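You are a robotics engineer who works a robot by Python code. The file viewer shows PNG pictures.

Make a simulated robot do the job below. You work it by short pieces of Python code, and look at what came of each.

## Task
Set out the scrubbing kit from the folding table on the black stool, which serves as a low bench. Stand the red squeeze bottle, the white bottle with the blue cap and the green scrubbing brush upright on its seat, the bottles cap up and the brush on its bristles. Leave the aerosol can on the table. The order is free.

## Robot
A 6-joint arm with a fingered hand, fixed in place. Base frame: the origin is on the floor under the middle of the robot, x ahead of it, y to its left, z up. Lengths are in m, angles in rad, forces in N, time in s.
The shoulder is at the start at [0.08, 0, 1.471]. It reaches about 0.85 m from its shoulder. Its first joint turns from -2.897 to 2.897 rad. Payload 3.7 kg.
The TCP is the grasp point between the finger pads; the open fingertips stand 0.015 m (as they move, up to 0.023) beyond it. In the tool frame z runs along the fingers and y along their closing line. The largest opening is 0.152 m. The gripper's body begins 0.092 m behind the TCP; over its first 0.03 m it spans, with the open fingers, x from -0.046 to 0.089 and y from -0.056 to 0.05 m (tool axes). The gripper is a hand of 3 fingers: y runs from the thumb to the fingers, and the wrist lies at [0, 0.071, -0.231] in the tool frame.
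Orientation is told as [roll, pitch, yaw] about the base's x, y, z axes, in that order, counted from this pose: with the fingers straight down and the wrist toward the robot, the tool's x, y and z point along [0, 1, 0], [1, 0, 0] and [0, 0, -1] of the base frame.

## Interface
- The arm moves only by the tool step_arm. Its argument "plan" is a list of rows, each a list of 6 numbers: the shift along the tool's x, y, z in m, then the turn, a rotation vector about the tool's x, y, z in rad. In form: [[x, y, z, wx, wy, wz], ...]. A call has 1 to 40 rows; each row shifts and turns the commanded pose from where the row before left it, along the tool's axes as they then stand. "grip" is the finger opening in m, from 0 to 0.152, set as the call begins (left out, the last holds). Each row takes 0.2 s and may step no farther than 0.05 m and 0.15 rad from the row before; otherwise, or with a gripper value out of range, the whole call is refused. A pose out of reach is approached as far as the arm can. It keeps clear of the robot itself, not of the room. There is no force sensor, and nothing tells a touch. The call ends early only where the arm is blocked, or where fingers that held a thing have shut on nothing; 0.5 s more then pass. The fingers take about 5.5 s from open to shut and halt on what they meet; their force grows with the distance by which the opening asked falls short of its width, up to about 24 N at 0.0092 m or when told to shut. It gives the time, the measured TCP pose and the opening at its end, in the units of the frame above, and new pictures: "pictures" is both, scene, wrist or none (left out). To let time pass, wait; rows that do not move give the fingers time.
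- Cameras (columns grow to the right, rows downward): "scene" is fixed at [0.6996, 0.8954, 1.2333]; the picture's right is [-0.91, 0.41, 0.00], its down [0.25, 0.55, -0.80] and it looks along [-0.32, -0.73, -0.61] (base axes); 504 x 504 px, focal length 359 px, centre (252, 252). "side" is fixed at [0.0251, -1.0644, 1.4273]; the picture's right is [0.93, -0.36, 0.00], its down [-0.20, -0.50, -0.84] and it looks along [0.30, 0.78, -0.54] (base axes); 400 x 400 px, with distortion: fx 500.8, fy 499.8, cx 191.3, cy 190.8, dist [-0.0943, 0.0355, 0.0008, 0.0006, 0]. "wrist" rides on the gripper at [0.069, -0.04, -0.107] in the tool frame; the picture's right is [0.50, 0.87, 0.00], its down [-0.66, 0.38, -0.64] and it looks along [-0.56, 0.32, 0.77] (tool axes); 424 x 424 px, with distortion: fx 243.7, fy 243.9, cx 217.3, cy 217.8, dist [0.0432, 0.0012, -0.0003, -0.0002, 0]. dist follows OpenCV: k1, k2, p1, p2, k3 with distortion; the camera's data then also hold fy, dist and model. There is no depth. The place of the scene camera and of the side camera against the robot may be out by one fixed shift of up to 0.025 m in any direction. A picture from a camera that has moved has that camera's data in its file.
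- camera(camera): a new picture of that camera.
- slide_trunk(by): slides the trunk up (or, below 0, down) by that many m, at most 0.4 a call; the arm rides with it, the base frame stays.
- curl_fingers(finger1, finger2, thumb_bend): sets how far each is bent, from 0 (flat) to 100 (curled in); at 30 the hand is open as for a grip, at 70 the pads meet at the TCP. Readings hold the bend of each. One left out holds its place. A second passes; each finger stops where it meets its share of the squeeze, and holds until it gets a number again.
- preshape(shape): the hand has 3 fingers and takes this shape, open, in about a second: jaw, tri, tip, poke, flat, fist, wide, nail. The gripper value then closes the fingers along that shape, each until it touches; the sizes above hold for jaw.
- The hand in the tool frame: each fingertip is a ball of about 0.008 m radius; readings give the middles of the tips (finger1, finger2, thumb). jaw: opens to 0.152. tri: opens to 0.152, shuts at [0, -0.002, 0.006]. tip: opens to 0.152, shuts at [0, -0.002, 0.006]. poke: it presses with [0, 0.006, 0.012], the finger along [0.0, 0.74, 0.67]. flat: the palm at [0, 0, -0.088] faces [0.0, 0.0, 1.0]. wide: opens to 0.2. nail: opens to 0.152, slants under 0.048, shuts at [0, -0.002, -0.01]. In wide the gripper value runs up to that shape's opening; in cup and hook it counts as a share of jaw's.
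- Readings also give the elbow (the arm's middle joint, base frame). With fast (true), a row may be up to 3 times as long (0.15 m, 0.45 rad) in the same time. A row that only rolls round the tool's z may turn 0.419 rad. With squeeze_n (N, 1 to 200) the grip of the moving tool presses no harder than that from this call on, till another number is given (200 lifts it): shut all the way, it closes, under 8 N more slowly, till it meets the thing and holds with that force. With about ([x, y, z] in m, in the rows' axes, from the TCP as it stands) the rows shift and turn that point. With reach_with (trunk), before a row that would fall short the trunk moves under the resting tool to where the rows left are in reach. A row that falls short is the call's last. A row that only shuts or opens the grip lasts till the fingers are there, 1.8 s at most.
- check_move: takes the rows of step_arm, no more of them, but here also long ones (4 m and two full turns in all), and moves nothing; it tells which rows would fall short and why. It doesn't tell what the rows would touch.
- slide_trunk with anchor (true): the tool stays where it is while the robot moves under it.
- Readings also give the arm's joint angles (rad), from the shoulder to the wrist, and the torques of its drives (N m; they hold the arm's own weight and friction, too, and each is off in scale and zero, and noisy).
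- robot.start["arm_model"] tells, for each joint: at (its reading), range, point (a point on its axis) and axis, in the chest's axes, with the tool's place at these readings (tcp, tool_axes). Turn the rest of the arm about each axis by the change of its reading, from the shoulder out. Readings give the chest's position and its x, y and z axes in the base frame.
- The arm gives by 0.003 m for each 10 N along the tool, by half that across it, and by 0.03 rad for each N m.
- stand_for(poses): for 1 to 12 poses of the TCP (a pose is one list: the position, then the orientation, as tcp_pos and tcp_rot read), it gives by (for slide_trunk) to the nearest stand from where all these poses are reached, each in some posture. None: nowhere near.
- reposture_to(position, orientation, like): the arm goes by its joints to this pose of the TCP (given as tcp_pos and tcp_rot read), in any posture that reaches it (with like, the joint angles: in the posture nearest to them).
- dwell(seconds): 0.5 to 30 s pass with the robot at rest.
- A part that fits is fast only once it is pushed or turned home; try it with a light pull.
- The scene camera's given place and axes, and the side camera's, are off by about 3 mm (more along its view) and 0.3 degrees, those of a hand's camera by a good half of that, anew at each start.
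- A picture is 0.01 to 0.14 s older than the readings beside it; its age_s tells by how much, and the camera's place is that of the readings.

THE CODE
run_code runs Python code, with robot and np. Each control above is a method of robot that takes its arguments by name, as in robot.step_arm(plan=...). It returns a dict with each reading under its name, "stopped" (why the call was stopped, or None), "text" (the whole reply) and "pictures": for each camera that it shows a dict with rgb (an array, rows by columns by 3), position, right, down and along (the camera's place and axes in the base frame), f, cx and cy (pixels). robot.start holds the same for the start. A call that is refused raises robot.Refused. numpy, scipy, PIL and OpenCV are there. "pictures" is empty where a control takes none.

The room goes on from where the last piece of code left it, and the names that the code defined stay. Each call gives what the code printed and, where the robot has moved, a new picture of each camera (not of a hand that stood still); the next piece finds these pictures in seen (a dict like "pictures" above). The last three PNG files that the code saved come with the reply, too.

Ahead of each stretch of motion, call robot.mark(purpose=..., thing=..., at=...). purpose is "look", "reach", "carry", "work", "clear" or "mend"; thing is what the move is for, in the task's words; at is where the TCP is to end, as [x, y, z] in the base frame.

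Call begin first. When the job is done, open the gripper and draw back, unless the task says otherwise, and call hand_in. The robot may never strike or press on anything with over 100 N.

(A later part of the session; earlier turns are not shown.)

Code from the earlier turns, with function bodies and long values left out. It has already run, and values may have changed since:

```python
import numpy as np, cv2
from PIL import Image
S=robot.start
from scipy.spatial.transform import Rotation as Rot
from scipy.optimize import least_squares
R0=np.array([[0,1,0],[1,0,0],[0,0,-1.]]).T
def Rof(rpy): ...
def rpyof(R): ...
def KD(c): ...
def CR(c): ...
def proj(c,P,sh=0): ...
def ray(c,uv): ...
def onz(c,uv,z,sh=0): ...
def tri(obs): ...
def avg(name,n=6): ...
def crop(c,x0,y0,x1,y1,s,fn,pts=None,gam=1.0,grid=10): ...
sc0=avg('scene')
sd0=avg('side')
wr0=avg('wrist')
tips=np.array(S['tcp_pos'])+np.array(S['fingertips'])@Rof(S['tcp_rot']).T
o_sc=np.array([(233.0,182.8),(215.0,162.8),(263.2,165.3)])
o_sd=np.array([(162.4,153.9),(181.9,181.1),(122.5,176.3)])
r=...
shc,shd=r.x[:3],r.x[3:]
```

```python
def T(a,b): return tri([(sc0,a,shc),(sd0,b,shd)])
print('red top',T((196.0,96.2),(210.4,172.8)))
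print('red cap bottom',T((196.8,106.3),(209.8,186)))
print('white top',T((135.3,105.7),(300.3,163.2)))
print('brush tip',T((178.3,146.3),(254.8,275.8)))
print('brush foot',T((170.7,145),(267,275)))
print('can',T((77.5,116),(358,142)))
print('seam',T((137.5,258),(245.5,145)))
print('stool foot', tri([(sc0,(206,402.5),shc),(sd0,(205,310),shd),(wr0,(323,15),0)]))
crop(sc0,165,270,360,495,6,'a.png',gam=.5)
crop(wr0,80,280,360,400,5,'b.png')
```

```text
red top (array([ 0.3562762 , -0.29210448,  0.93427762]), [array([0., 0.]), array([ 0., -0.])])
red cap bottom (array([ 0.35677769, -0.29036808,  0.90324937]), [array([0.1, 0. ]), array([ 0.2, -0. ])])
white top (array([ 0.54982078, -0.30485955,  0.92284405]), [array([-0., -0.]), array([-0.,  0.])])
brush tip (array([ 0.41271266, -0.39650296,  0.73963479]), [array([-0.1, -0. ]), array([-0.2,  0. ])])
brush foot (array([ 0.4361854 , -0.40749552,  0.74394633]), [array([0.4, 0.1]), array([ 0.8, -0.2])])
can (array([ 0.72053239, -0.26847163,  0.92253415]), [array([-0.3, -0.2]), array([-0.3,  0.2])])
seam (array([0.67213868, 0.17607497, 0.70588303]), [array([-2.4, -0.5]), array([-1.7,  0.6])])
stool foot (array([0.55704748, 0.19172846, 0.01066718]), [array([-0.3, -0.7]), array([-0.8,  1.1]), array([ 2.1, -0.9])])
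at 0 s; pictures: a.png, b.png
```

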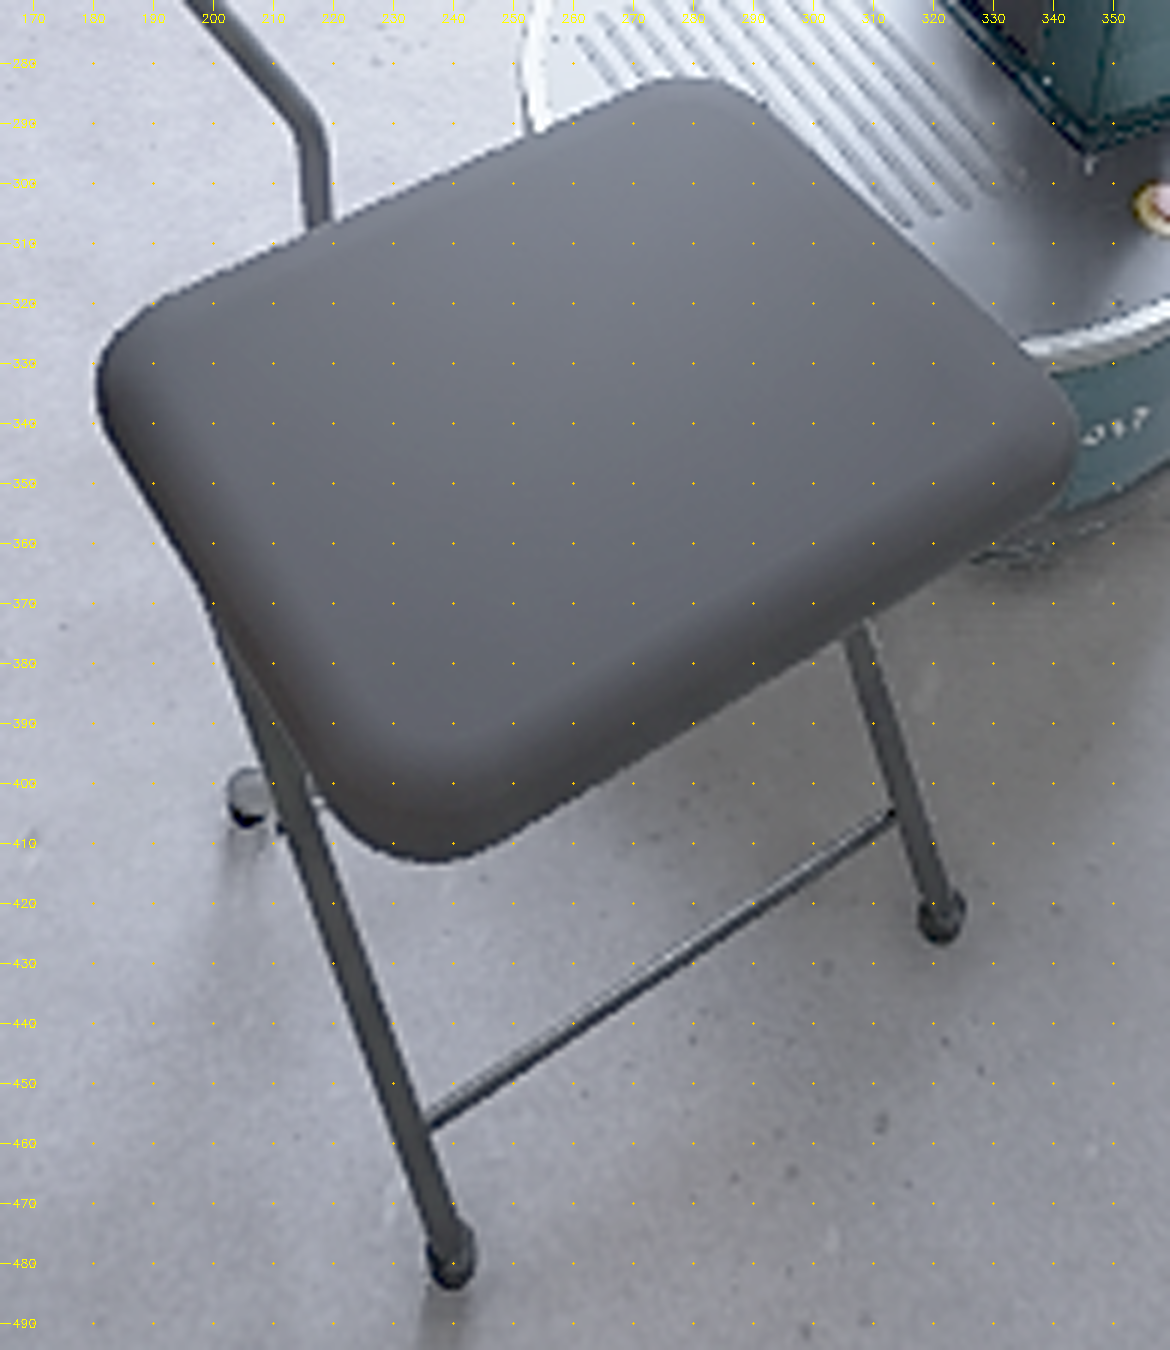

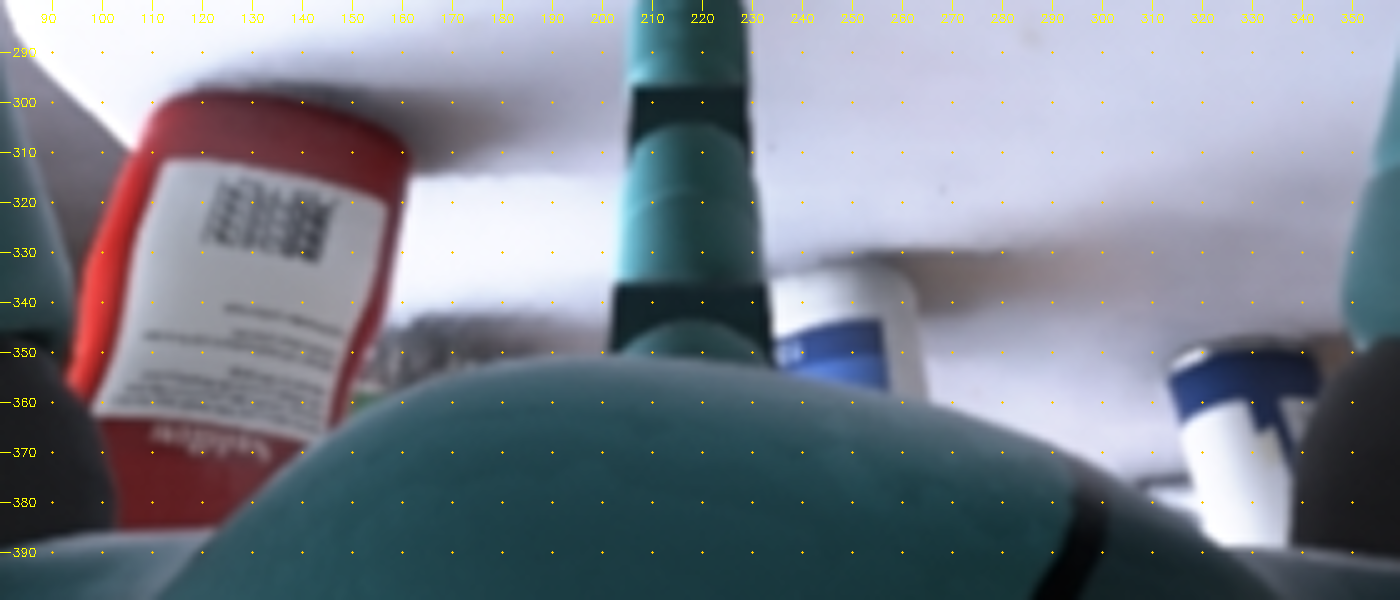

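```python
from scipy.spatial import ConvexHull
def rbox(p):
    cx,cy,yaw,a,b,rc,zt,re,th=p
    P=[]
    for ins,z in [(re*(1-np.sin(t)),zt-re*(1-np.cos(t))) for t in np.linspace(0,np.pi/2,8)]+[(0,zt-th)]:
        for q,(sx,sy) in enumerate([(1,1),(-1,1),(-1,-1),(1,-1)]):
            for t in np.linspace(0,np.pi/2,10)+q*np.pi/2:
                P.append([sx*(a-rc)+(rc-ins)*np.cos(t),sy*(b-rc)+(rc-ins)*np.sin(t),z])
    P=np.array(P);return P@Rot.from_euler('z',yaw).as_matrix().T+[cx,cy,0]
def hulld(uv,pts):
    h=ConvexHull(uv);return (np.array(pts)@h.equations[:,:2].T+h.equations[:,2]).max(1)
def fromcrop(pts,x0,y0,s): return np.array(pts,float)/s-.5+[x0,y0]
e_sc=fromcrop([(97,385),(115,338),(160,300),(250,259),(400,192),(500,148),(620,94),(690,78),(740,88),(800,138),(900,222),(1000,318),(1060,385),(1078,445),(1055,505),(960,567),(800,660),(650,748),(520,830),(440,862),(370,845),(150,510),(110,440)],165,270,6)
e_sd=fromcrop([(128,360),(150,312),(200,282),(400,222),(600,161),(760,112),(820,103),(960,180),(1010,228),(160,432),(230,540),(290,632),(480,724),(600,684),(740,637)],70,165,8)
e_wr=fromcrop([(1050,10),(1130,55),(1200,98),(1240,114),(1265,116)],0,0,3)
def res(p):
    P=rbox(p);return np.r_[hulld(proj(sc0,P,shc),e_sc),hulld(proj(sd0,P,shd),e_sd),0.7*hulld(proj(wr0,P[P[:,1]<0.36]),e_wr),(p[7]-.02)/.01]
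r=least_squares(res,[.42,.36,0,.17,.15,.04,.46,.02,.04],x_scale=.01);print(r.x.round(4),r.fun.round(1));stool=r.x
# red label corners: scene and wrist
for a,b in [((195.7,159.3),(157,321)),((211,156.4),(113,311)),((194.5,142.5),(144.5,367.5)),((208.6,140.7),(98,362.5)),((203.5,154.6),(133.5,324))]:
    print(tri([(sc0,a,shc),(wr0,b,0)]))
for z in (.70,.71,.72):
    print(z)
    print([onz(sd0,uv,z,shd)[:2].round(3) for uv in [(193,264),(197,268),(202,269.3),(210,268),(218,265.3),(224,261.5)]])
    print([onz(sc0,uv,z,shc)[:2].round(3) for uv in [(192,163.5),(197,165),(204,164.2),(211,162)]])
    print([onz(wr0,uv,z)[:2].round(3) for uv in [(112,300),(122,297.3),(135,298.5),(148,302),(159,307)]])
```

```text
[0.3979 0.3114 0.1481 0.1951 0.1625 0.0558 0.4486 0.0189 0.0246] [-0.4 -0.8 -0.9 -0.7 -0.6 -0.6 -0.5 -0.3  0.3  0.3  1.6  1.5  0.8  0.6
  0.2  0.2 -0.4 -0.7 -0.2  0.7  0.4 -0.  -0.3 -1.  -0.6 -0.4 -0.2  0.2
  0.5  0.5  0.3  0.3 -1.5 -1.2 -1.   0.2  0.3  0.5  1.   0.2  0.2 -0.2
 -0.1 -0.1]
(array([ 0.3837164 , -0.27153587,  0.73243067]), [array([-0.1, -0.2]), array([ 0.1, -0.5])])
(array([ 0.3240115 , -0.2810271 ,  0.72928327]), [array([-0. , -0.1]), array([ 0.1, -0.3])])
(array([ 0.38090714, -0.27519485,  0.79015473]), [array([0. , 0.1]), array([-0.1,  0.3])])
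(array([ 0.32822273, -0.28175903,  0.78885522]), [array([-0. , -0.6]), array([ 1., -2.])])
(array([ 0.3535369 , -0.2727076 ,  0.74385147]), [array([-0. , -0.1]), array([ 0.1, -0.2])])
0.7
[array([ 0.327, -0.276]), array([ 0.331, -0.291]), array([ 0.339, -0.299]), array([ 0.357, -0.301]), array([ 0.376, -0.299]), array([ 0.394, -0.293])]
[array([ 0.388, -0.314]), array([ 0.375, -0.294]), array([ 0.35, -0.29]), array([ 0.32 , -0.299])]
[array([ 0.32 , -0.308]), array([ 0.331, -0.294]), array([ 0.349, -0.288]), array([ 0.369, -0.288]), array([ 0.389, -0.293])]
0.71
[array([ 0.323, -0.286]), array([ 0.326, -0.302]), array([ 0.335, -0.309]), array([ 0.352, -0.312]), array([ 0.371, -0.31 ]), array([ 0.389, -0.303])]
[array([ 0.394, -0.291]), array([ 0.381, -0.271]), array([ 0.356, -0.268]), array([ 0.327, -0.276])]
[array([ 0.319, -0.291]), array([ 0.329, -0.277]), array([ 0.346, -0.271]), array([ 0.365, -0.271]), array([ 0.384, -0.276])]
0.72
[array([ 0.319, -0.297]), array([ 0.322, -0.312]), array([ 0.33, -0.32]), array([ 0.348, -0.322]), array([ 0.367, -0.32 ]), array([ 0.383, -0.314])]
[array([ 0.399, -0.269]), array([ 0.387, -0.249]), array([ 0.362, -0.246]), array([ 0.334, -0.254])]
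[array([ 0.317, -0.273]), array([ 0.327, -0.26 ]), array([ 0.343, -0.254]), array([ 0.361, -0.254]), array([ 0.379, -0.259])]
at 0 s; pictures: none, as the robot has not moved
```

```python
# brush handle: line seen in both cameras
def plane(c,a,b,sh):
    n=np.cross(ray(c,a),ray(c,b));n/=np.linalg.norm(n);return n,n@(np.array(c['position'])+sh)
n1,d1=plane(sc0,(149,135.3),(163,135.0),shc)
for uv in [(280,258.2),(300,257.7),(322,257.2)]:
    o=sd0['position']+shd;d=ray(sd0,uv);P=o+d*(d1-n1@o)/(n1@d);print('handle',P, 'dia',11.5/500*(P-o)@sd0['along'])
for z in (.78,.785,.79):
    A=onz(sd0,(280,258.2),z,shd);B=onz(sd0,(322,257.2),z,shd);A2=onz(sc0,(163,135.0),z,shc);B2=onz(sc0,(149,135.3),z,shc)
    print(z,A,B,np.degrees(np.arctan2(*(B-A)[1::-1])),A2,B2,np.degrees(np.arctan2(*(B2-A2)[1::-1])))
print('plate',[onz(sd0,uv,.742,shd)[:2].round(3) for uv in [(254.8,275),(276,285),(300,283),(333,279.5),(332,268),(325.5,273),(267,275)]])
print('white base',[onz(sc0,uv,.71,shc)[:2].round(3) for uv in [(140,172),(145,174),(150,173),(153.5,170)]],[onz(wr0,uv,.71)[:2].round(3) for uv in [(235,335),(245,333),(255,332.5),(261,336)]],[onz(sd0,uv,.71,shd)[:2].round(3) for uv in [(278.5,241),(280,247),(284,252),(300,251)]])
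print('table edge',[onz(sd0,uv,.71,shd)[:2].round(3) for uv in [(163,252),(170,238),(190,212),(220,175),(245.5,143),(285,88),(200,273),(300,303)]])
print('toaster',[onz(sd0,uv,.72,shd)[:2].round(3) for uv in [(281,178),(374,194)]],[onz(sc0,uv,.72,shc)[:2].round(3) for uv in [(124,209),(60,263)]])
AM=S['arm_model'];q0=np.array(AM['at']);JP=np.array(AM['point']);JA=np.array(AM['axis']);JR=np.array(AM['range']);idx=[0,1,3,4,5,6]
def fk(q,h=1.47):
    R=np.eye(3);t=np.zeros(3);pts=[]
    for i in range(7):
        pts.append(R@JP[i]+t+[0,0,h])
        if i==2: continue
        Ri=Rot.from_rotvec(JA[i]/np.linalg.norm(JA[i])*(q[i]-q0[i])).as_matrix()
        t=t+R@(JP[i]-Ri@JP[i]);R=R@Ri
    return R@np.array(AM['tcp'])+t+[0,0,h],R@np.array(AM['tool_axes']).T,np.array(pts)
def ik(p,R,qi,h=1.47):
    def f(x):
        q=np.zeros(7);q[idx]=x;pp,RR,_=fk(q,h);return np.r_[pp-p,.3*Rot.from_matrix(RR@R.T).as_rotvec()]
    x0=np.clip(np.array(qi)[idx],JR[idx,0]+1e-4,JR[idx,1]-1e-4)
    r=least_squares(f,x0,bounds=(JR[idx,0],JR[idx,1]));q=np.zeros(7);q[idx]=r.x;return q,np.linalg.norm(r.fun)
np.set_printoptions(precision=4,suppress=True,linewidth=170)
for name,p,hs in [('red',(.356,-.291,.97),(1.47,1.35,1.25)),('white',(.55,-.305,.96),(1.35,1.22)),('brush',(.50,-.43,.79),(1.22,))]:
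  for h in hs:
    for sg in (1,-1):
        q=q0.copy();az=np.arctan2(p[1],p[0]-.08)
        for dy in range(0,181,30):
            q,e=ik(np.array(p),Rof([0,0,az+sg*np.radians(dy)]),q,h)
            if e<.002:print(name,h,round(np.degrees(az)+sg*dy),q.round(2))
```

```text
handle [ 0.45737869 -0.4113254   0.78373298] dia 0.022502403984503903
handle [ 0.49477433 -0.42467475  0.78390126] dia 0.02252062440984939
handle [ 0.53609741 -0.43958755  0.78403496] dia 0.02253849420726242
0.78 [ 0.45990591 -0.40760584  0.78      ] [ 0.53932665 -0.43574338  0.78      ] -19.508449761381822 [ 0.45776682 -0.42300687  0.78      ] [ 0.50548884 -0.44070618  0.78      ] -20.348991890972766
0.785 [ 0.45652092 -0.41258787  0.785     ] [ 0.53532507 -0.44050696  0.785     ] -19.50844976138184 [ 0.46029806 -0.40849217  0.785     ] [ 0.50749963 -0.42599846  0.785     ] -20.348991890972904
0.79 [ 0.45313593 -0.4175699   0.79      ] [ 0.53132349 -0.44527054  0.79      ] -19.50844976138191 [ 0.4628293  -0.39397748  0.79      ] [ 0.50951043 -0.41129074  0.79      ] -20.34899189097276
plate [array([ 0.413, -0.397]), array([ 0.438, -0.438]), array([ 0.485, -0.45 ]), array([ 0.552, -0.466]), array([ 0.57 , -0.436]), array([ 0.549, -0.444]), array([ 0.436, -0.406])]
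white base [array([ 0.577, -0.295]), array([ 0.564, -0.272]), array([ 0.547, -0.273]), array([ 0.531, -0.292])] [array([ 0.53 , -0.295]), array([ 0.541, -0.28 ]), array([ 0.555, -0.27 ]), array([ 0.571, -0.275])] [array([ 0.534, -0.283]), array([ 0.527, -0.304]), array([ 0.526, -0.323]), array([ 0.561, -0.333])]
table edge [array([ 0.276, -0.225]), array([ 0.307, -0.183]), array([ 0.387, -0.103]), array([0.529, 0.034]), array([0.681, 0.183]), array([1.037, 0.551]), array([ 0.326, -0.319]), array([ 0.477, -0.472])]
toaster [array([ 0.67 , -0.055]), array([ 0.858, -0.213])] [array([ 0.664, -0.043]), array([0.833, 0.146])]
red 1.47 43 [ 0.64  0.34  0.    1.52 -0.73 -1.9  -1.63]
red 1.47 73 [ 0.65  0.23  0.    1.68 -0.65 -1.62 -2.06]
red 1.47 103 [ 0.71  0.15  0.    1.8  -0.4  -1.36 -2.55]
red 1.47 -137 [ 0.99  0.34  0.    1.52  0.73 -1.9   1.63]
red 1.47 -167 [ 0.98  0.23  0.    1.68  0.65 -1.62  2.06]
red 1.47 -197 [ 0.92  0.15  0.    1.8   0.4  -1.36  2.55]
brush 1.22 74 [ 0.69  1.22  0.    0.03 -0.74 -1.07 -1.68]
brush 1.22 -166 [ 0.9   1.22  0.    0.03  0.74 -1.07  1.68]
at 0 s; pictures: none, as the robot has not moved
```

```python
def ikm(p,R,h,sg):
    az=np.arctan2(p[1],p[0]-.08)
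    best=None
    for s in ([-az,.5,0,1.4,.5*sg,-1.5,2.2*sg],[-az,.3,0,1.0,.5*sg,-1.5,1.0*sg]):
        q,e=ik(np.array(p),R,s,h)
        if best is None or e<best[1]:best=(q,e)
        if e<1e-4:break
    return best
for name,p,hs in [('red',(.356,-.291,.97),(1.4,1.33)),('white',(.55,-.305,.96),(1.47,1.4,1.33,1.25)),('whitelow',(.55,-.305,.915),(1.47,1.4,1.33)),('brush',(.50,-.43,.79),(1.3,1.22,1.15)),('pl',(.40,.38,.65),(1.3,1.2,1.1)),('plb',(.40,.24,.53),(1.22,1.15,1.05))]:
  for h in hs:
    for sg in (1,):
        az=np.arctan2(p[1],p[0]-.08)
        for dy in range(0,181,20):
            q,e=ikm(p,Rof([0,0,az+sg*np.radians(dy)]),h,-sg)
            if e<.002:print(name,h,'az',round(np.degrees(az)),'rel',dy,q.round(2))
```

```text
red 1.4 az -47 rel 100 [ 0.63  0.36  0.    1.76 -0.78 -1.99 -1.95]
red 1.4 az -47 rel 120 [ 0.65  0.3   0.    1.86 -0.67 -1.81 -2.21]
red 1.4 az -47 rel 140 [ 0.68  0.24  0.    1.95 -0.5  -1.66 -2.49]
red 1.4 az -47 rel 160 [ 0.74  0.21  0.    2.   -0.27 -1.55 -2.81]
red 1.33 az -47 rel 120 [ 0.65  0.41  0.    1.99 -0.72 -2.   -2.37]
red 1.33 az -47 rel 140 [ 0.68  0.36  0.    2.08 -0.52 -1.88 -2.62]
red 1.33 az -47 rel 160 [ 0.74  0.33  0.    2.13 -0.27 -1.8  -2.88]
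white 1.47 az -33 rel 120 [ 0.46  0.83  0.    0.59 -0.69 -1.19 -1.79]
white 1.47 az -33 rel 140 [ 0.49  0.7   0.    0.84 -0.54 -1.08 -2.21]
white 1.47 az -33 rel 160 [ 0.53  0.64  0.    0.96 -0.31 -0.97 -2.65]
white 1.4 az -33 rel 100 [ 0.45  0.9   0.    0.7  -0.7  -1.57 -1.63]
white 1.4 az -33 rel 120 [ 0.46  0.78  0.    0.96 -0.64 -1.45 -1.99]
white 1.4 az -33 rel 140 [ 0.49  0.7   0.    1.12 -0.49 -1.32 -2.35]
white 1.4 az -33 rel 160 [ 0.53  0.65  0.    1.22 -0.27 -1.22 -2.73]
white 1.33 az -33 rel 80 [ 0.45  1.04  0.    0.67 -0.7  -1.87 -1.43]
white 1.33 az -33 rel 100 [ 0.45  0.91  0.    0.95 -0.71 -1.76 -1.8 ]
white 1.33 az -33 rel 120 [ 0.46  0.82  0.    1.14 -0.63 -1.63 -2.13]
white 1.33 az -33 rel 140 [ 0.49  0.75  0.    1.29 -0.47 -1.51 -2.45]
white 1.33 az -33 rel 160 [ 0.53  0.71  0.    1.37 -0.25 -1.43 -2.79]
white 1.25 az -33 rel 100 [ 0.45  1.    0.    1.07 -0.75 -1.92 -1.94]
white 1.25 az -33 rel 120 [ 0.46  0.92  0.    1.25 -0.65 -1.8  -2.25]
white 1.25 az -33 rel 140 [ 0.49  0.86  0.    1.38 -0.48 -1.7  -2.55]
white 1.25 az -33 rel 160 [ 0.53  0.83  0.    1.47 -0.25 -1.63 -2.85]
whitelow 1.47 az -33 rel 140 [ 0.49  0.8   0.    0.47 -0.65 -0.85 -2.02]
whitelow 1.47 az -33 rel 160 [ 0.53  0.69  0.    0.7  -0.37 -0.76 -2.56]
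whitelow 1.4 az -33 rel 100 [ 0.45  1.04  0.    0.24 -0.73 -1.31 -1.41]
whitelow 1.4 az -33 rel 120 [ 0.46  0.79  0.    0.76 -0.66 -1.3  -1.88]
whitelow 1.4 az -33 rel 140 [ 0.49  0.69  0.    0.96 -0.52 -1.17 -2.27]
whitelow 1.4 az -33 rel 160 [ 0.53  0.63  0.    1.07 -0.29 -1.06 -2.69]
whitelow 1.33 az -33 rel 80 [ 0.45  1.1   0.    0.38 -0.67 -1.69 -1.28]
whitelow 1.33 az -33 rel 100 [ 0.45  0.9   0.    0.81 -0.7  -1.65 -1.7 ]
whitelow 1.33 az -33 rel 120 [ 0.46  0.79  0.    1.04 -0.63 -1.52 -2.04]
whitelow 1.33 az -33 rel 140 [ 0.49  0.71  0.    1.19 -0.48 -1.39 -2.39]
whitelow 1.33 az -33 rel 160 [ 0.53  0.66  0.    1.28 -0.26 -1.29 -2.76]
brush 1.3 az -46 rel 160 [ 0.75  0.89  0.    0.45 -0.38 -0.72 -2.54]
brush 1.22 az -46 rel 120 [ 0.69  1.03  0.    0.47 -0.67 -1.25 -1.85]
brush 1.22 az -46 rel 140 [ 0.71  0.88  0.    0.8  -0.51 -1.19 -2.28]
brush 1.22 az -46 rel 160 [ 0.75  0.81  0.    0.93 -0.28 -1.1  -2.7 ]
brush 1.15 az -46 rel 100 [ 0.68  1.23  0.    0.3  -0.7  -1.5  -1.58]
brush 1.15 az -46 rel 120 [ 0.69  1.    0.    0.8  -0.63 -1.49 -2.04]
brush 1.15 az -46 rel 140 [ 0.71  0.91  0.    1.   -0.48 -1.39 -2.4 ]
brush 1.15 az -46 rel 160 [ 0.75  0.85  0.    1.11 -0.26 -1.32 -2.77]
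pl 1.3 az 50 rel 160 [-0.93  0.58  0.    0.51 -0.56 -0.5  -2.32]
pl 1.2 az 50 rel 80 [-1.01  0.84  0.    0.4  -0.66 -1.51 -1.13]
pl 1.2 az 50 rel 100 [-1.01  0.65  0.    0.79 -0.7  -1.45 -1.51]
pl 1.2 az 50 rel 120 [-1.    0.54  0.    1.   -0.67 -1.29 -1.85]
pl 1.2 az 50 rel 140 [-0.97  0.46  0.    1.14 -0.54 -1.13 -2.22]
pl 1.2 az 50 rel 160 [-0.93  0.41  0.    1.22 -0.31 -0.99 -2.65]
pl 1.1 az 50 rel 0 [-0.87  1.12  0.    0.19  0.   -2.01  0.  ]
pl 1.1 az 50 rel 20 [-0.91  1.17  0.    0.06 -0.21 -1.9  -0.31]
pl 1.1 az 50 rel 80 [-1.01  0.71  0.    1.05 -0.71 -1.92 -1.46]
pl 1.1 az 50 rel 100 [-1.01  0.62  0.    1.22 -0.71 -1.76 -1.77]
pl 1.1 az 50 rel 120 [-1.    0.55  0.    1.37 -0.64 -1.59 -2.08]
pl 1.1 az 50 rel 140 [-0.97  0.48  0.    1.48 -0.48 -1.45 -2.41]
pl 1.1 az 50 rel 160 [-0.93  0.44  0.    1.55 -0.26 -1.34 -2.76]
plb 1.22 az 37 rel 100 [-0.82  0.54  0.    0.4  -0.81 -1.1  -1.12]
plb 1.22 az 37 rel 120 [-0.81  0.37  0.    0.72 -0.81 -0.98 -1.49]
plb 1.22 az 37 rel 140 [-0.77  0.27  0.    0.88 -0.74 -0.78 -1.87]
plb 1.22 az 37 rel 160 [-0.72  0.21  0.    0.96 -0.5  -0.58 -2.38]
plb 1.15 az 37 rel 20 [-0.7   0.77  0.    0.24 -0.19 -1.68 -0.25]
plb 1.15 az 37 rel 40 [-0.74  0.63  0.    0.54 -0.38 -1.76 -0.56]
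plb 1.15 az 37 rel 60 [-0.78  0.52  0.    0.75 -0.54 -1.72 -0.87]
plb 1.15 az 37 rel 80 [-0.81  0.42  0.    0.93 -0.65 -1.61 -1.17]
plb 1.15 az 37 rel 100 [-0.82  0.32  0.    1.09 -0.7  -1.45 -1.46]
plb 1.15 az 37 rel 120 [-0.81  0.24  0.    1.22 -0.69 -1.25 -1.77]
plb 1.15 az 37 rel 140 [-0.77  0.17  0.    1.31 -0.58 -1.04 -2.13]
plb 1.15 az 37 rel 160 [-0.72  0.12  0.    1.37 -0.35 -0.87 -2.58]
plb 1.05 az 37 rel 80 [-0.81  0.37  0.    1.4  -0.71 -1.94 -1.44]
plb 1.05 az 37 rel 100 [-0.82  0.29  0.    1.52 -0.71 -1.75 -1.72]
plb 1.05 az 37 rel 120 [-0.81  0.22  0.    1.62 -0.65 -1.56 -2.02]
plb 1.05 az 37 rel 140 [-0.77  0.16  0.    1.71 -0.5  -1.38 -2.34]
plb 1.05 az 37 rel 160 [-0.72  0.12  0.    1.76 -0.28 -1.24 -2.72]
at 0 s; pictures: none, as the robot has not moved
```

```python
from scipy.interpolate import BSpline
def Wp(p,yaw,roll=0,pitch=0): return np.r_[p,roll,pitch,np.radians(yaw)]
def path(W,vs=.04,ws=.12,nmin=3,ramp=3):
    W=np.array(W,float);k=min(3,len(W)-1)
    kn=np.r_[np.zeros(k),np.linspace(0,1,len(W)-k+1),np.ones(k)]
    u=np.linspace(0,1,600);X=BSpline(kn,W,k)(u)
    ds=np.maximum(np.linalg.norm(np.diff(X[:,:3],axis=0),axis=1)/vs,np.linalg.norm(np.diff(X[:,3:],axis=0),axis=1)/ws)
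    s=np.r_[0,np.cumsum(ds)];n=nmin
    while True:
        i=np.arange(n)+.5;v=np.sin(np.pi/2*np.minimum(1,np.minimum(i,n-i)/ramp))
        if v.sum()>=s[-1]:break
        n+=1
    t=np.cumsum(v)/v.sum()*s[-1]
    return np.array([np.interp(t,s,X[:,j]) for j in range(6)]).T
def rows(x0,X):
    p=x0[:3];R=Rof(x0[3:]);out=[]
    for x in X:
        R2=Rof(x[3:]);out.append([float(v) for v in np.r_[R.T@(x[:3]-p),Rot.from_matrix(R.T@R2).as_rotvec()]]);p=x[:3];R=R2
    return out
def sim(X,q,h,every=1):
    for i,x in enumerate(X):
        q,e=ik(x[:3],Rof(x[3:]),q,h)
        if i%every==0 or e>1e-3 or i==len(X)-1: print(i,x[:3].round(3),np.degrees(x[3:]).round(0),q.round(2),round(e,4),'elbow',fk(q,h)[2][3].round(2))
def show(r):
    for k in ('stopped','t','tcp_pos','tcp_rot','grip_width','bend','fingertips','joint angles','joint torques','chest position'): print(k,r.get(k))
cur=np.r_[S['tcp_pos'],0,0,0]
X=path([cur,Wp((.335,-.04,.81),32),Wp((.345,-.11,.95),72),Wp((.352,-.22,.99),86),Wp((.356,-.291,.975),90)],ws=.14)
sim(X,q0,1.47)
print(robot.check_move(plan=rows(cur,X))['text'])
```

```text
0 [ 0.331 -0.011  0.798] [0. 0. 2.] [ 0.03  0.13  0.    1.15 -0.04 -1.98 -0.06] 0.0 elbow [ 0.16 -0.    1.14]
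1 [ 0.332 -0.017  0.802] [0. 0. 8.] [ 0.02  0.13  0.    1.17 -0.11 -1.99 -0.17] 0.0 elbow [ 0.16 -0.    1.14]
2 [ 0.333 -0.025  0.809] [ 0.  0. 15.] [ 0.02  0.12  0.    1.21 -0.2  -2.   -0.31] 0.0 elbow [ 0.16 -0.    1.14]
3 [ 0.334 -0.035  0.819] [ 0.  0. 23.] [ 0.02  0.1   0.    1.27 -0.3  -2.01 -0.47] 0.0007 elbow [ 0.15 -0.    1.13]
4 [ 0.336 -0.046  0.832] [ 0.  0. 32.] [ 0.03  0.08  0.    1.35 -0.4  -2.01 -0.64] 0.0018 elbow [ 0.14 -0.    1.13]
5 [ 0.337 -0.059  0.849] [ 0.  0. 40.] [ 0.05  0.05  0.    1.45 -0.5  -2.01 -0.83] 0.001 elbow [ 0.13 -0.    1.13]
6 [ 0.339 -0.074  0.869] [ 0.  0. 48.] [ 0.07  0.03  0.    1.56 -0.59 -2.   -1.03] 0.0 elbow [ 0.13 -0.    1.13]
7 [ 0.341 -0.092  0.892] [ 0.  0. 56.] [ 0.11  0.01  0.    1.67 -0.66 -1.97 -1.25] 0.0 elbow [ 0.12 -0.    1.13]
8 [ 0.344 -0.114  0.919] [ 0.  0. 64.] [ 0.17  0.    0.    1.78 -0.71 -1.92 -1.48] 0.0 elbow [ 0.12 -0.01  1.13]
9 [ 0.346 -0.142  0.945] [ 0.  0. 71.] [ 0.26  0.01  0.    1.87 -0.73 -1.85 -1.72] 0.0 elbow [ 0.12 -0.01  1.13]
10 [ 0.349 -0.177  0.965] [ 0.  0. 78.] [ 0.36  0.04  0.    1.92 -0.7  -1.76 -1.94] 0.0 elbow [ 0.12 -0.02  1.13]
11 [ 0.351 -0.214  0.977] [ 0.  0. 84.] [ 0.48  0.08  0.    1.92 -0.65 -1.67 -2.11] 0.0 elbow [ 0.13 -0.03  1.13]
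12 [ 0.354 -0.253  0.98 ] [ 0.  0. 87.] [ 0.58  0.13  0.    1.86 -0.59 -1.58 -2.24] 0.0 elbow [ 0.15 -0.04  1.14]
13 [ 0.355 -0.281  0.977] [ 0.  0. 89.] [ 0.65  0.17  0.    1.8  -0.54 -1.51 -2.31] 0.0 elbow [ 0.15 -0.06  1.14]
14 [ 0.356 -0.291  0.975] [ 0.  0. 90.] [ 0.67  0.18  0.    1.77 -0.53 -1.48 -2.33] 0.0 elbow [ 0.16 -0.06  1.14]
every row is in reach
fingertips at the last pose, as now bent (base frame): [[0.282, -0.249, 0.97], [0.428, -0.249, 0.97], [0.355, -0.375, 0.97]]
at 0 s; pictures: scene, wrist, side
```

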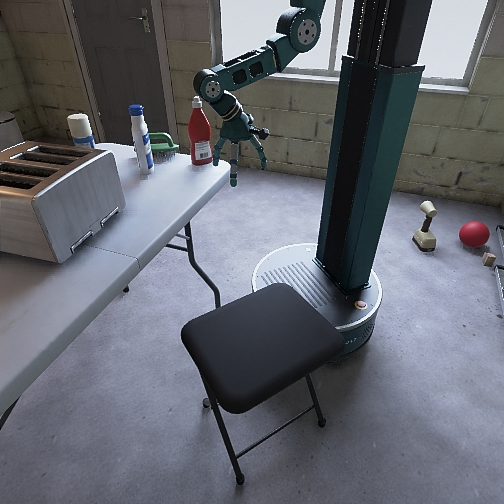

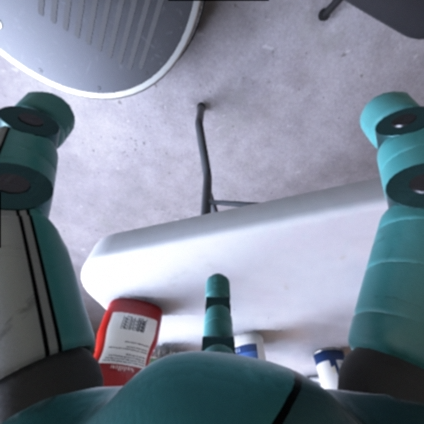

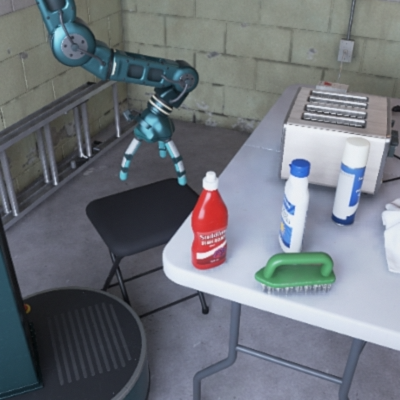

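```python
def go(X,**kw):
    global cur,last
    r=robot.step_arm(plan=rows(cur,X),**kw);cur=np.array(X[-1]);last=r;show(r)
    print('err',np.array(r['tcp_pos'])-cur[:3],Rot.from_matrix(Rof(r['tcp_rot'])@Rof(cur[3:]).T).as_rotvec());return r
def tipsof(r): return np.array(r['tcp_pos'])+np.array(r['fingertips'])@Rof(r['tcp_rot']).T
def ring(c,r,z,n=24): t=np.linspace(0,2*np.pi,n,endpoint=False);return np.c_[c[0]+r*np.cos(t),c[1]+r*np.sin(t),np.full(n,z)]
def around(c,P,sh,half,s,fn,pts=None,**kw):
    u=proj(c,P,sh)[0].astype(int);n=c['rgb'].shape[0];x0=int(np.clip(u[0]-half,0,n-2*half));y0=int(np.clip(u[1]-half,0,n-2*half))
    return crop(c,x0,y0,x0+2*half,y0+2*half,s,fn,None if pts is None else proj(c,pts,sh),**kw)
X=path([cur,Wp((.335,-.04,.83),28,0,-.09),Wp((.345,-.11,.96),68,0,-.05),Wp((.352,-.22,.99),86),Wp((.356,-.291,.975),90)],ws=.14)
sim(X,q0,1.47,3)
robot.mark(purpose='reach',thing='red squeeze bottle',at=[.356,-.291,.975])
r=go(X,grip=.07)
sc1=avg('scene',4);sd1=avg('side',4);wr1=avg('wrist',4);r1=r
pts=np.r_[tipsof(r),ring((.356,-.291),.015,.919),ring((.356,-.291),.009,.934)]
around(sc1,(.356,-.291,.96),shc,45,11,'a.png',tipsof(r),gam=.7);around(sd1,(.356,-.291,.96),shd,50,10,'b.png',tipsof(r));around(wr1,(.356,-.291,.93),0,100,6,'c.png',pts)
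```

```text
0 [ 0.331 -0.011  0.8  ] [ 0. -0.  2.] [ 0.03  0.13  0.    1.17 -0.04 -1.98 -0.07] 0.0 elbow [ 0.16 -0.    1.14]
2 [ 0.333 -0.027  0.819] [ 0. -2. 15.] [ 0.04  0.08  0.    1.3  -0.2  -2.01 -0.32] 0.0035 elbow [ 0.14 -0.    1.13]
3 [ 0.335 -0.038  0.833] [ 0. -3. 23.] [ 0.05  0.05  0.    1.39 -0.29 -2.01 -0.5 ] 0.0067 elbow [ 0.13 -0.    1.13]
4 [ 0.336 -0.049  0.85 ] [ 0. -4. 31.] [ 0.08  0.03  0.    1.48 -0.38 -2.01 -0.69] 0.0082 elbow [ 0.12 -0.    1.13]
5 [ 0.338 -0.063  0.868] [ 0. -4. 38.] [ 0.1   0.01  0.    1.58 -0.47 -2.01 -0.89] 0.0076 elbow [ 0.12 -0.    1.13]
6 [ 0.34  -0.078  0.889] [ 0. -4. 46.] [ 0.13  0.    0.    1.67 -0.55 -2.01 -1.1 ] 0.0045 elbow [ 0.11 -0.    1.13]
9 [ 0.346 -0.144  0.954] [ 0. -2. 70.] [ 0.29  0.02  0.    1.9  -0.7  -1.89 -1.74] 0.0 elbow [ 0.12 -0.01  1.13]
12 [ 0.354 -0.254  0.98 ] [ 0. -0. 87.] [ 0.59  0.13  0.    1.86 -0.58 -1.58 -2.24] 0.0 elbow [ 0.15 -0.04  1.14]
14 [ 0.356 -0.291  0.975] [ 0.  0. 90.] [ 0.67  0.18  0.    1.77 -0.53 -1.48 -2.33] 0.0 elbow [ 0.16 -0.06  1.14]
stopped None
t 1.3
tcp_pos [0.3328, -0.0273, 0.8173]
tcp_rot [0.0, -0.039, 0.264]
grip_width 0.0906
bend [49.0, 49.0, 43.0]
fingertips [[0.0409, 0.024, 0.0063], [-0.041, 0.024, 0.007], [0.0004, -0.0562, 0.0073]]
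joint angles [0.037, 0.077, 0.0, 1.309, -0.201, -2.012, -0.326]
joint torques [-0.82, 6.37, -0.1, 4.02, -0.21, -0.54, 0.04]
chest position [0.0006, 0.0002, 1.47]
err [-0.0232  0.2637 -0.1577] [ 0.0333 -0.0255 -1.3066]
at 2 s; pictures: scene, wrist, side, a.png, b.png, c.png
```

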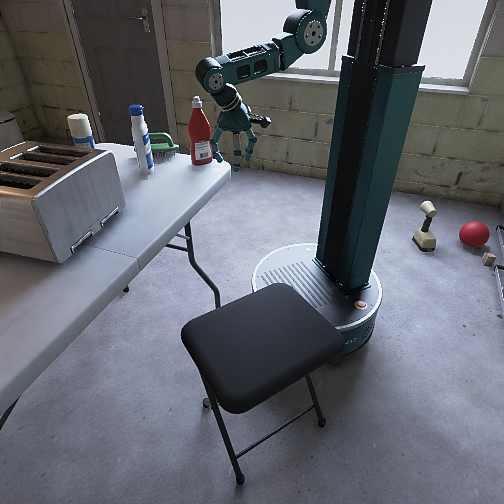

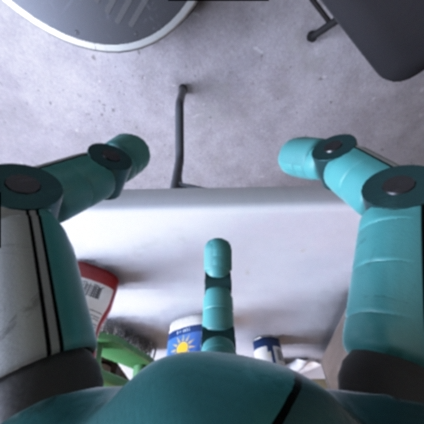

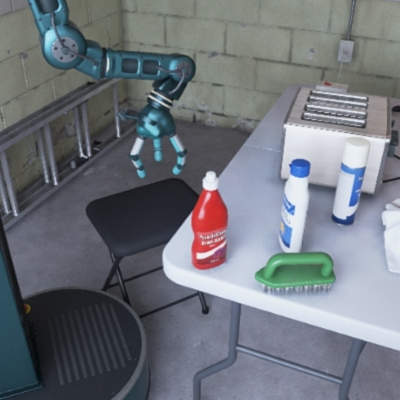

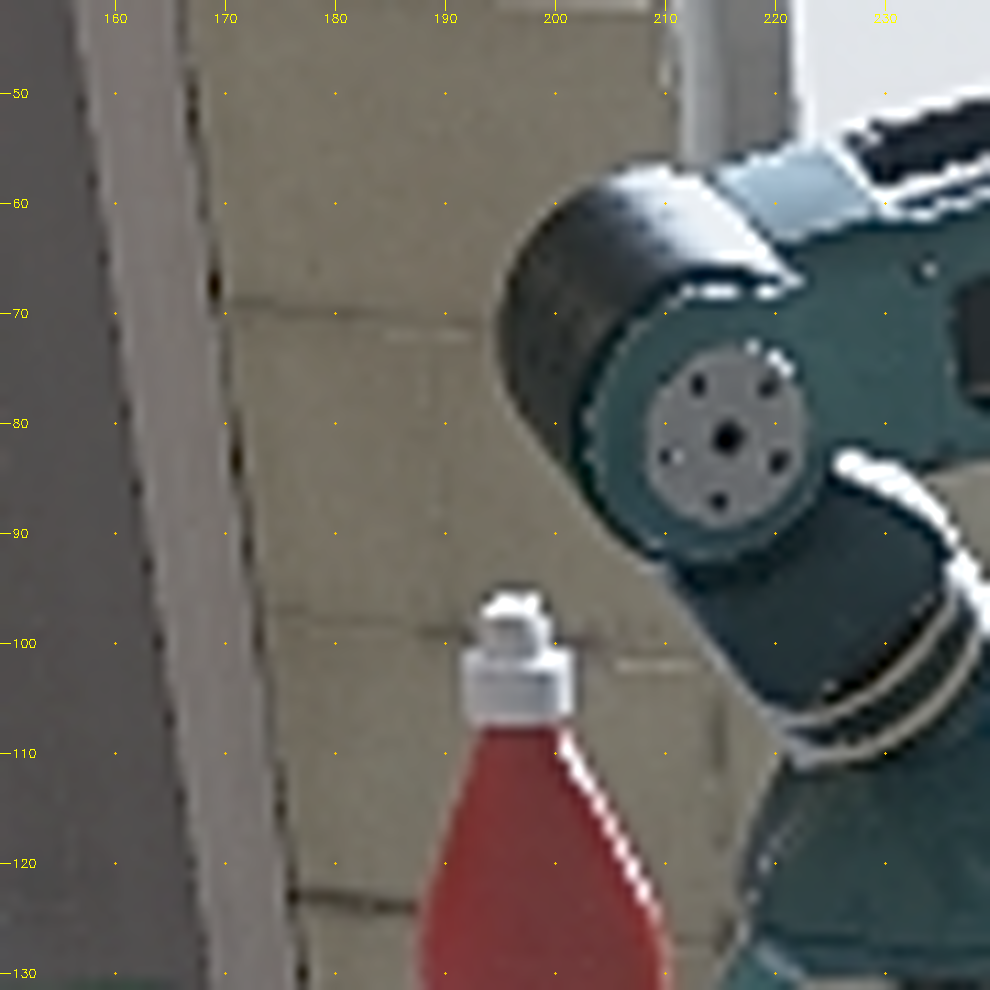

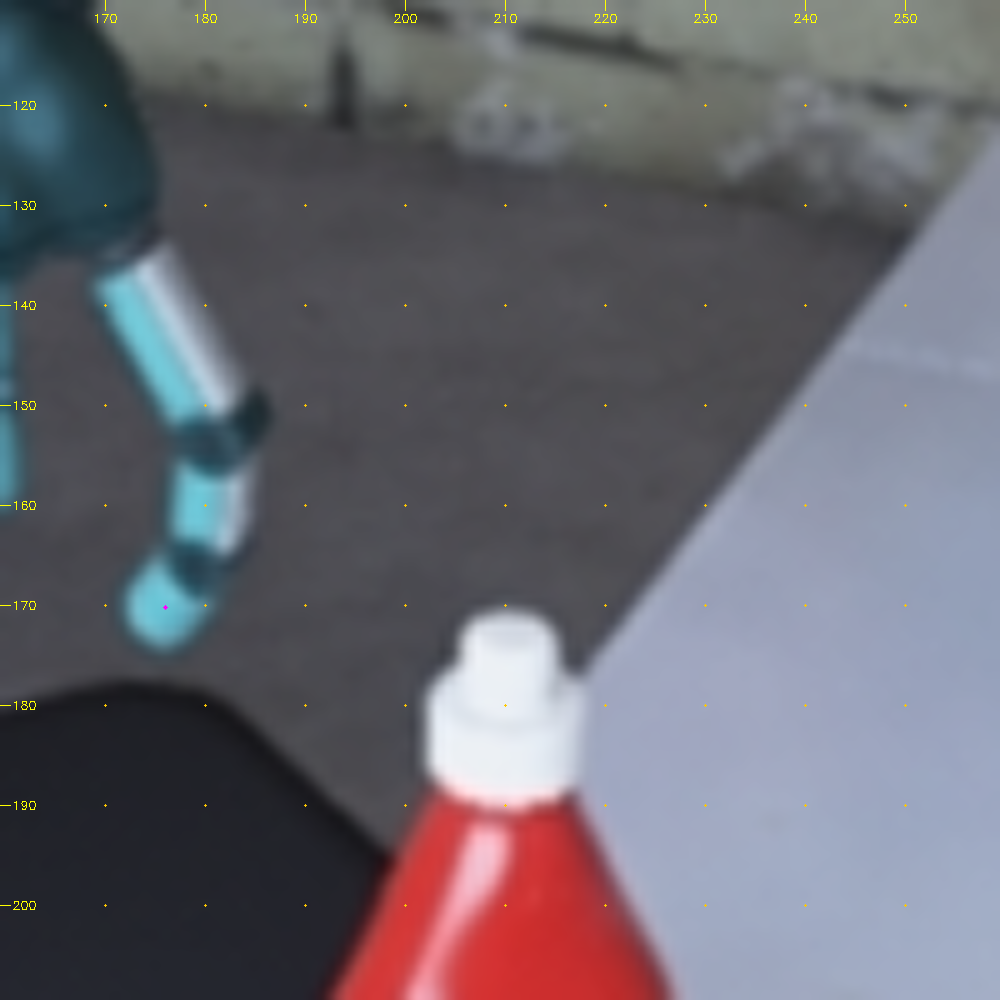

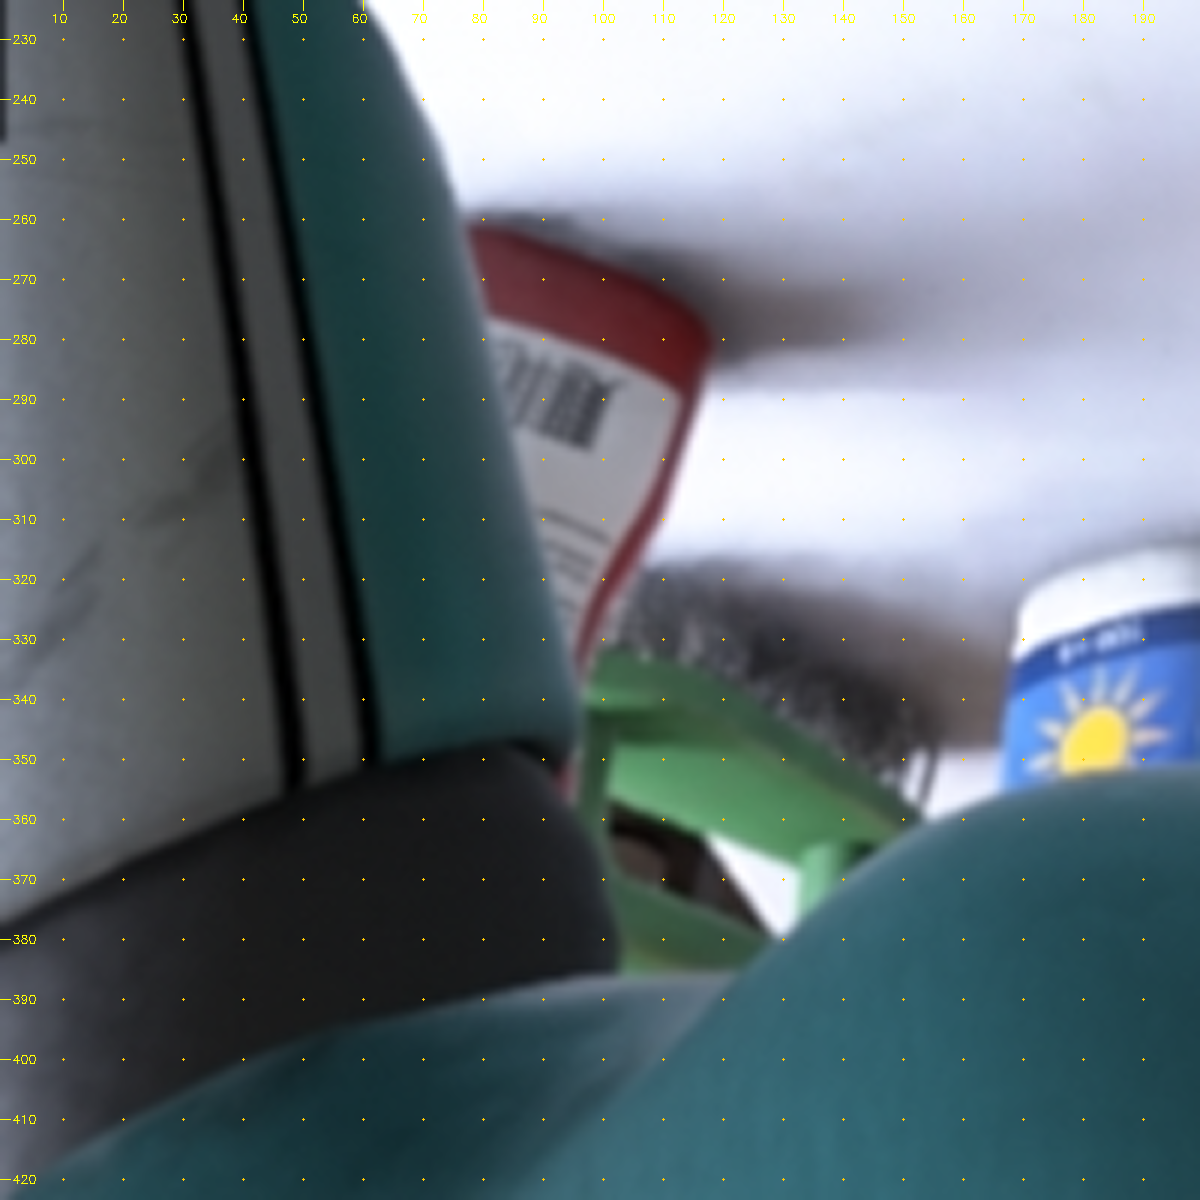

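```python
print(last['text'])
cur=np.r_[last['tcp_pos'],last['tcp_rot']];q=np.array(last['joint angles'])
X=path([cur,Wp((.336,-.05,.825),42,0,-.04),Wp((.345,-.11,.94),74,0,-.02),Wp((.352,-.22,.995),87),Wp((.356,-.291,.975),90)],ws=.14)
sim(X,q,1.47)
c=robot.check_move(plan=rows(cur,X));print(c)
```

```text
t: 1.3
tcp_pos: [0.3328, -0.0273, 0.8173]
tcp_rot: [0.0, -0.039, 0.264]
grip_width: 0.0906
shape: jaw
bend: [49.0, 49.0, 43.0]
fingertips: [[0.0409, 0.024, 0.0063], [-0.041, 0.024, 0.007], [0.0004, -0.0562, 0.0073]]
joint angles: [0.037, 0.077, 0.0, 1.309, -0.201, -2.012, -0.326]
joint torques: [-0.82, 6.37, -0.1, 4.02, -0.21, -0.54, 0.04]
elbow: [0.1399, -0.0033, 1.1353]
out of reach, approached as far as the arm can: row 4 (row 4: joint 5 at its end (1 is at the shoulder); short by 0.02 m and 0.14 rad)
joints allow a turn about the tool's z of: [0.0, -2.618]
trunk travel left (down, up): [-0.831, 0.009]
chest position: [0.0006, 0.0002, 1.47]
chest axes: [[1.0, 0.0, -0.0002], [0.0, 1.0, -0.0001], [0.0002, 0.0001, 1.0]]
0 [ 0.333 -0.029  0.818] [ 0. -2. 17.] [ 0.04  0.08  0.    1.31 -0.22 -2.01 -0.36] 0.0013 elbow [ 0.14 -0.    1.13]
1 [ 0.334 -0.034  0.821] [ 0. -2. 23.] [ 0.03  0.07  0.    1.33 -0.28 -2.   -0.47] 0.0 elbow [ 0.14 -0.    1.13]
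2 [ 0.335 -0.042  0.827] [ 0. -2. 30.] [ 0.04  0.06  0.    1.38 -0.36 -1.99 -0.61] 0.0 elbow [ 0.13 -0.    1.13]
3 [ 0.336 -0.051  0.838] [ 0. -2. 38.] [ 0.04  0.04  0.    1.44 -0.45 -1.97 -0.77] 0.0 elbow [ 0.13 -0.    1.13]
4 [ 0.338 -0.063  0.852] [ 0. -2. 45.] [ 0.06  0.02  0.    1.51 -0.52 -1.96 -0.95] 0.0 elbow [ 0.12 -0.    1.13]
5 [ 0.34  -0.077  0.871] [ 0. -2. 53.] [ 0.09  0.    0.    1.61 -0.6  -1.93 -1.14] 0.0 elbow [ 0.12 -0.    1.13]
6 [ 0.342 -0.096  0.895] [ 0. -2. 61.] [ 0.13 -0.01  0.    1.71 -0.66 -1.9  -1.35] 0.0 elbow [ 0.11 -0.    1.13]
7 [ 0.344 -0.12   0.922] [ 0. -1. 69.] [ 0.2  -0.01  0.    1.81 -0.7  -1.86 -1.58] 0.0 elbow [ 0.11 -0.01  1.13]
8 [ 0.347 -0.148  0.948] [ 0. -1. 75.] [ 0.29  0.    0.    1.89 -0.71 -1.8  -1.8 ] 0.0 elbow [ 0.12 -0.01  1.13]
9 [ 0.349 -0.181  0.967] [ 0. -0. 81.] [ 0.38  0.04  0.    1.93 -0.68 -1.74 -1.99] 0.0 elbow [ 0.12 -0.02  1.13]
10 [ 0.352 -0.218  0.979] [ 0. -0. 85.] [ 0.49  0.08  0.    1.92 -0.63 -1.66 -2.15] 0.0 elbow [ 0.13 -0.03  1.13]
11 [ 0.354 -0.255  0.981] [ 0. -0. 88.] [ 0.59  0.13  0.    1.87 -0.58 -1.58 -2.25] 0.0 elbow [ 0.15 -0.04  1.14]
12 [ 0.355 -0.281  0.977] [ 0. -0. 90.] [ 0.65  0.17  0.    1.8  -0.54 -1.51 -2.31] 0.0 elbow [ 0.15 -0.06  1.14]
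13 [ 0.356 -0.291  0.975] [ 0.  0. 90.] [ 0.67  0.18  0.    1.77 -0.53 -1.48 -2.33] 0.0 elbow [ 0.16 -0.06  1.14]
{'stopped': None, 'text': 'every row is in reach\nfingertips at the last pose, as now bent (base frame): [[0.316, -0.27, 0.967], [0.394, -0.27, 0.967], [0.355, -0.339, 0.967]]', 'every row is in reach': '', 'fingertips at the last pose, as now bent (base frame)': [[0.316, -0.27, 0.967], [0.394, -0.27, 0.967], [0.355, -0.339, 0.967]], 'pictures': {}}
at 2 s; pictures: scene, wrist, side
```

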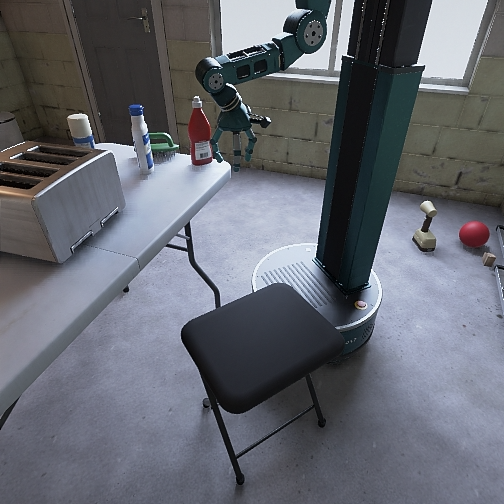

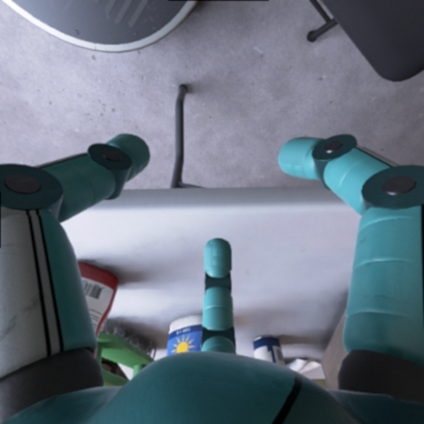

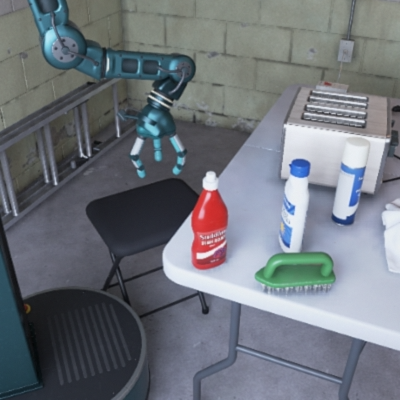

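```python
def go(X,**kw):
    global cur,last
    pl=rows(cur,X);c=robot.check_move(plan=pl)
    assert 'every row is in reach' in c['text'],c['text']
    r=robot.step_arm(plan=pl,**kw);cur=np.array(X[-1]);last=r;print(r['text'])
    print('err',np.array(r['tcp_pos'])-cur[:3],Rot.from_matrix(Rof(r['tcp_rot'])@Rof(cur[3:]).T).as_rotvec());return r
robot.mark(purpose='reach',thing='red squeeze bottle',at=[.356,-.291,.975])
r=go(X,grip=.07)
sc2=avg('scene',4);sd2=avg('side',4);wr2=avg('wrist',4);r2=r
pts=np.r_[tipsof(r),ring((.356,-.291),.015,.919),ring((.356,-.291),.009,.934)]
around(sc2,(.356,-.291,.96),shc,45,11,'a.png',tipsof(r),gam=.7);around(sd2,(.356,-.291,.96),shd,50,10,'b.png',tipsof(r));around(wr2,(.356,-.291,.93),0,100,6,'c.png',pts)
```

```text
t: 4.9
tcp_pos: [0.3543, -0.2913, 0.9752]
tcp_rot: [-0.002, -0.005, 1.567]
grip_width: 0.0694
shape: jaw
bend: [52.0, 52.0, 52.0]
fingertips: [[0.0376, 0.0207, 0.0062], [-0.037, 0.0216, 0.0059], [0.0, -0.0426, 0.0064]]
joint angles: [0.682, 0.183, 0.0, 1.766, -0.524, -1.482, -2.327]
joint torques: [-0.8, 8.4, -0.08, 5.37, -0.63, 0.46, 0.04]
elbow: [0.156, -0.0603, 1.1428]
joints allow a turn about the tool's z of: [0.873, -0.524]
trunk travel left (down, up): [-0.831, 0.009]
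chest position: [0.0003, 0.0001, 1.4701]
chest axes: [[1.0, 0.0, 0.0], [0.0, 1.0, -0.0001], [0.0, 0.0001, 1.0]]
err [-0.0017 -0.0003  0.0002] [ 0.005  -0.002  -0.0038]
at 5 s; pictures: scene, wrist, side, a.png, b.png, c.png
```

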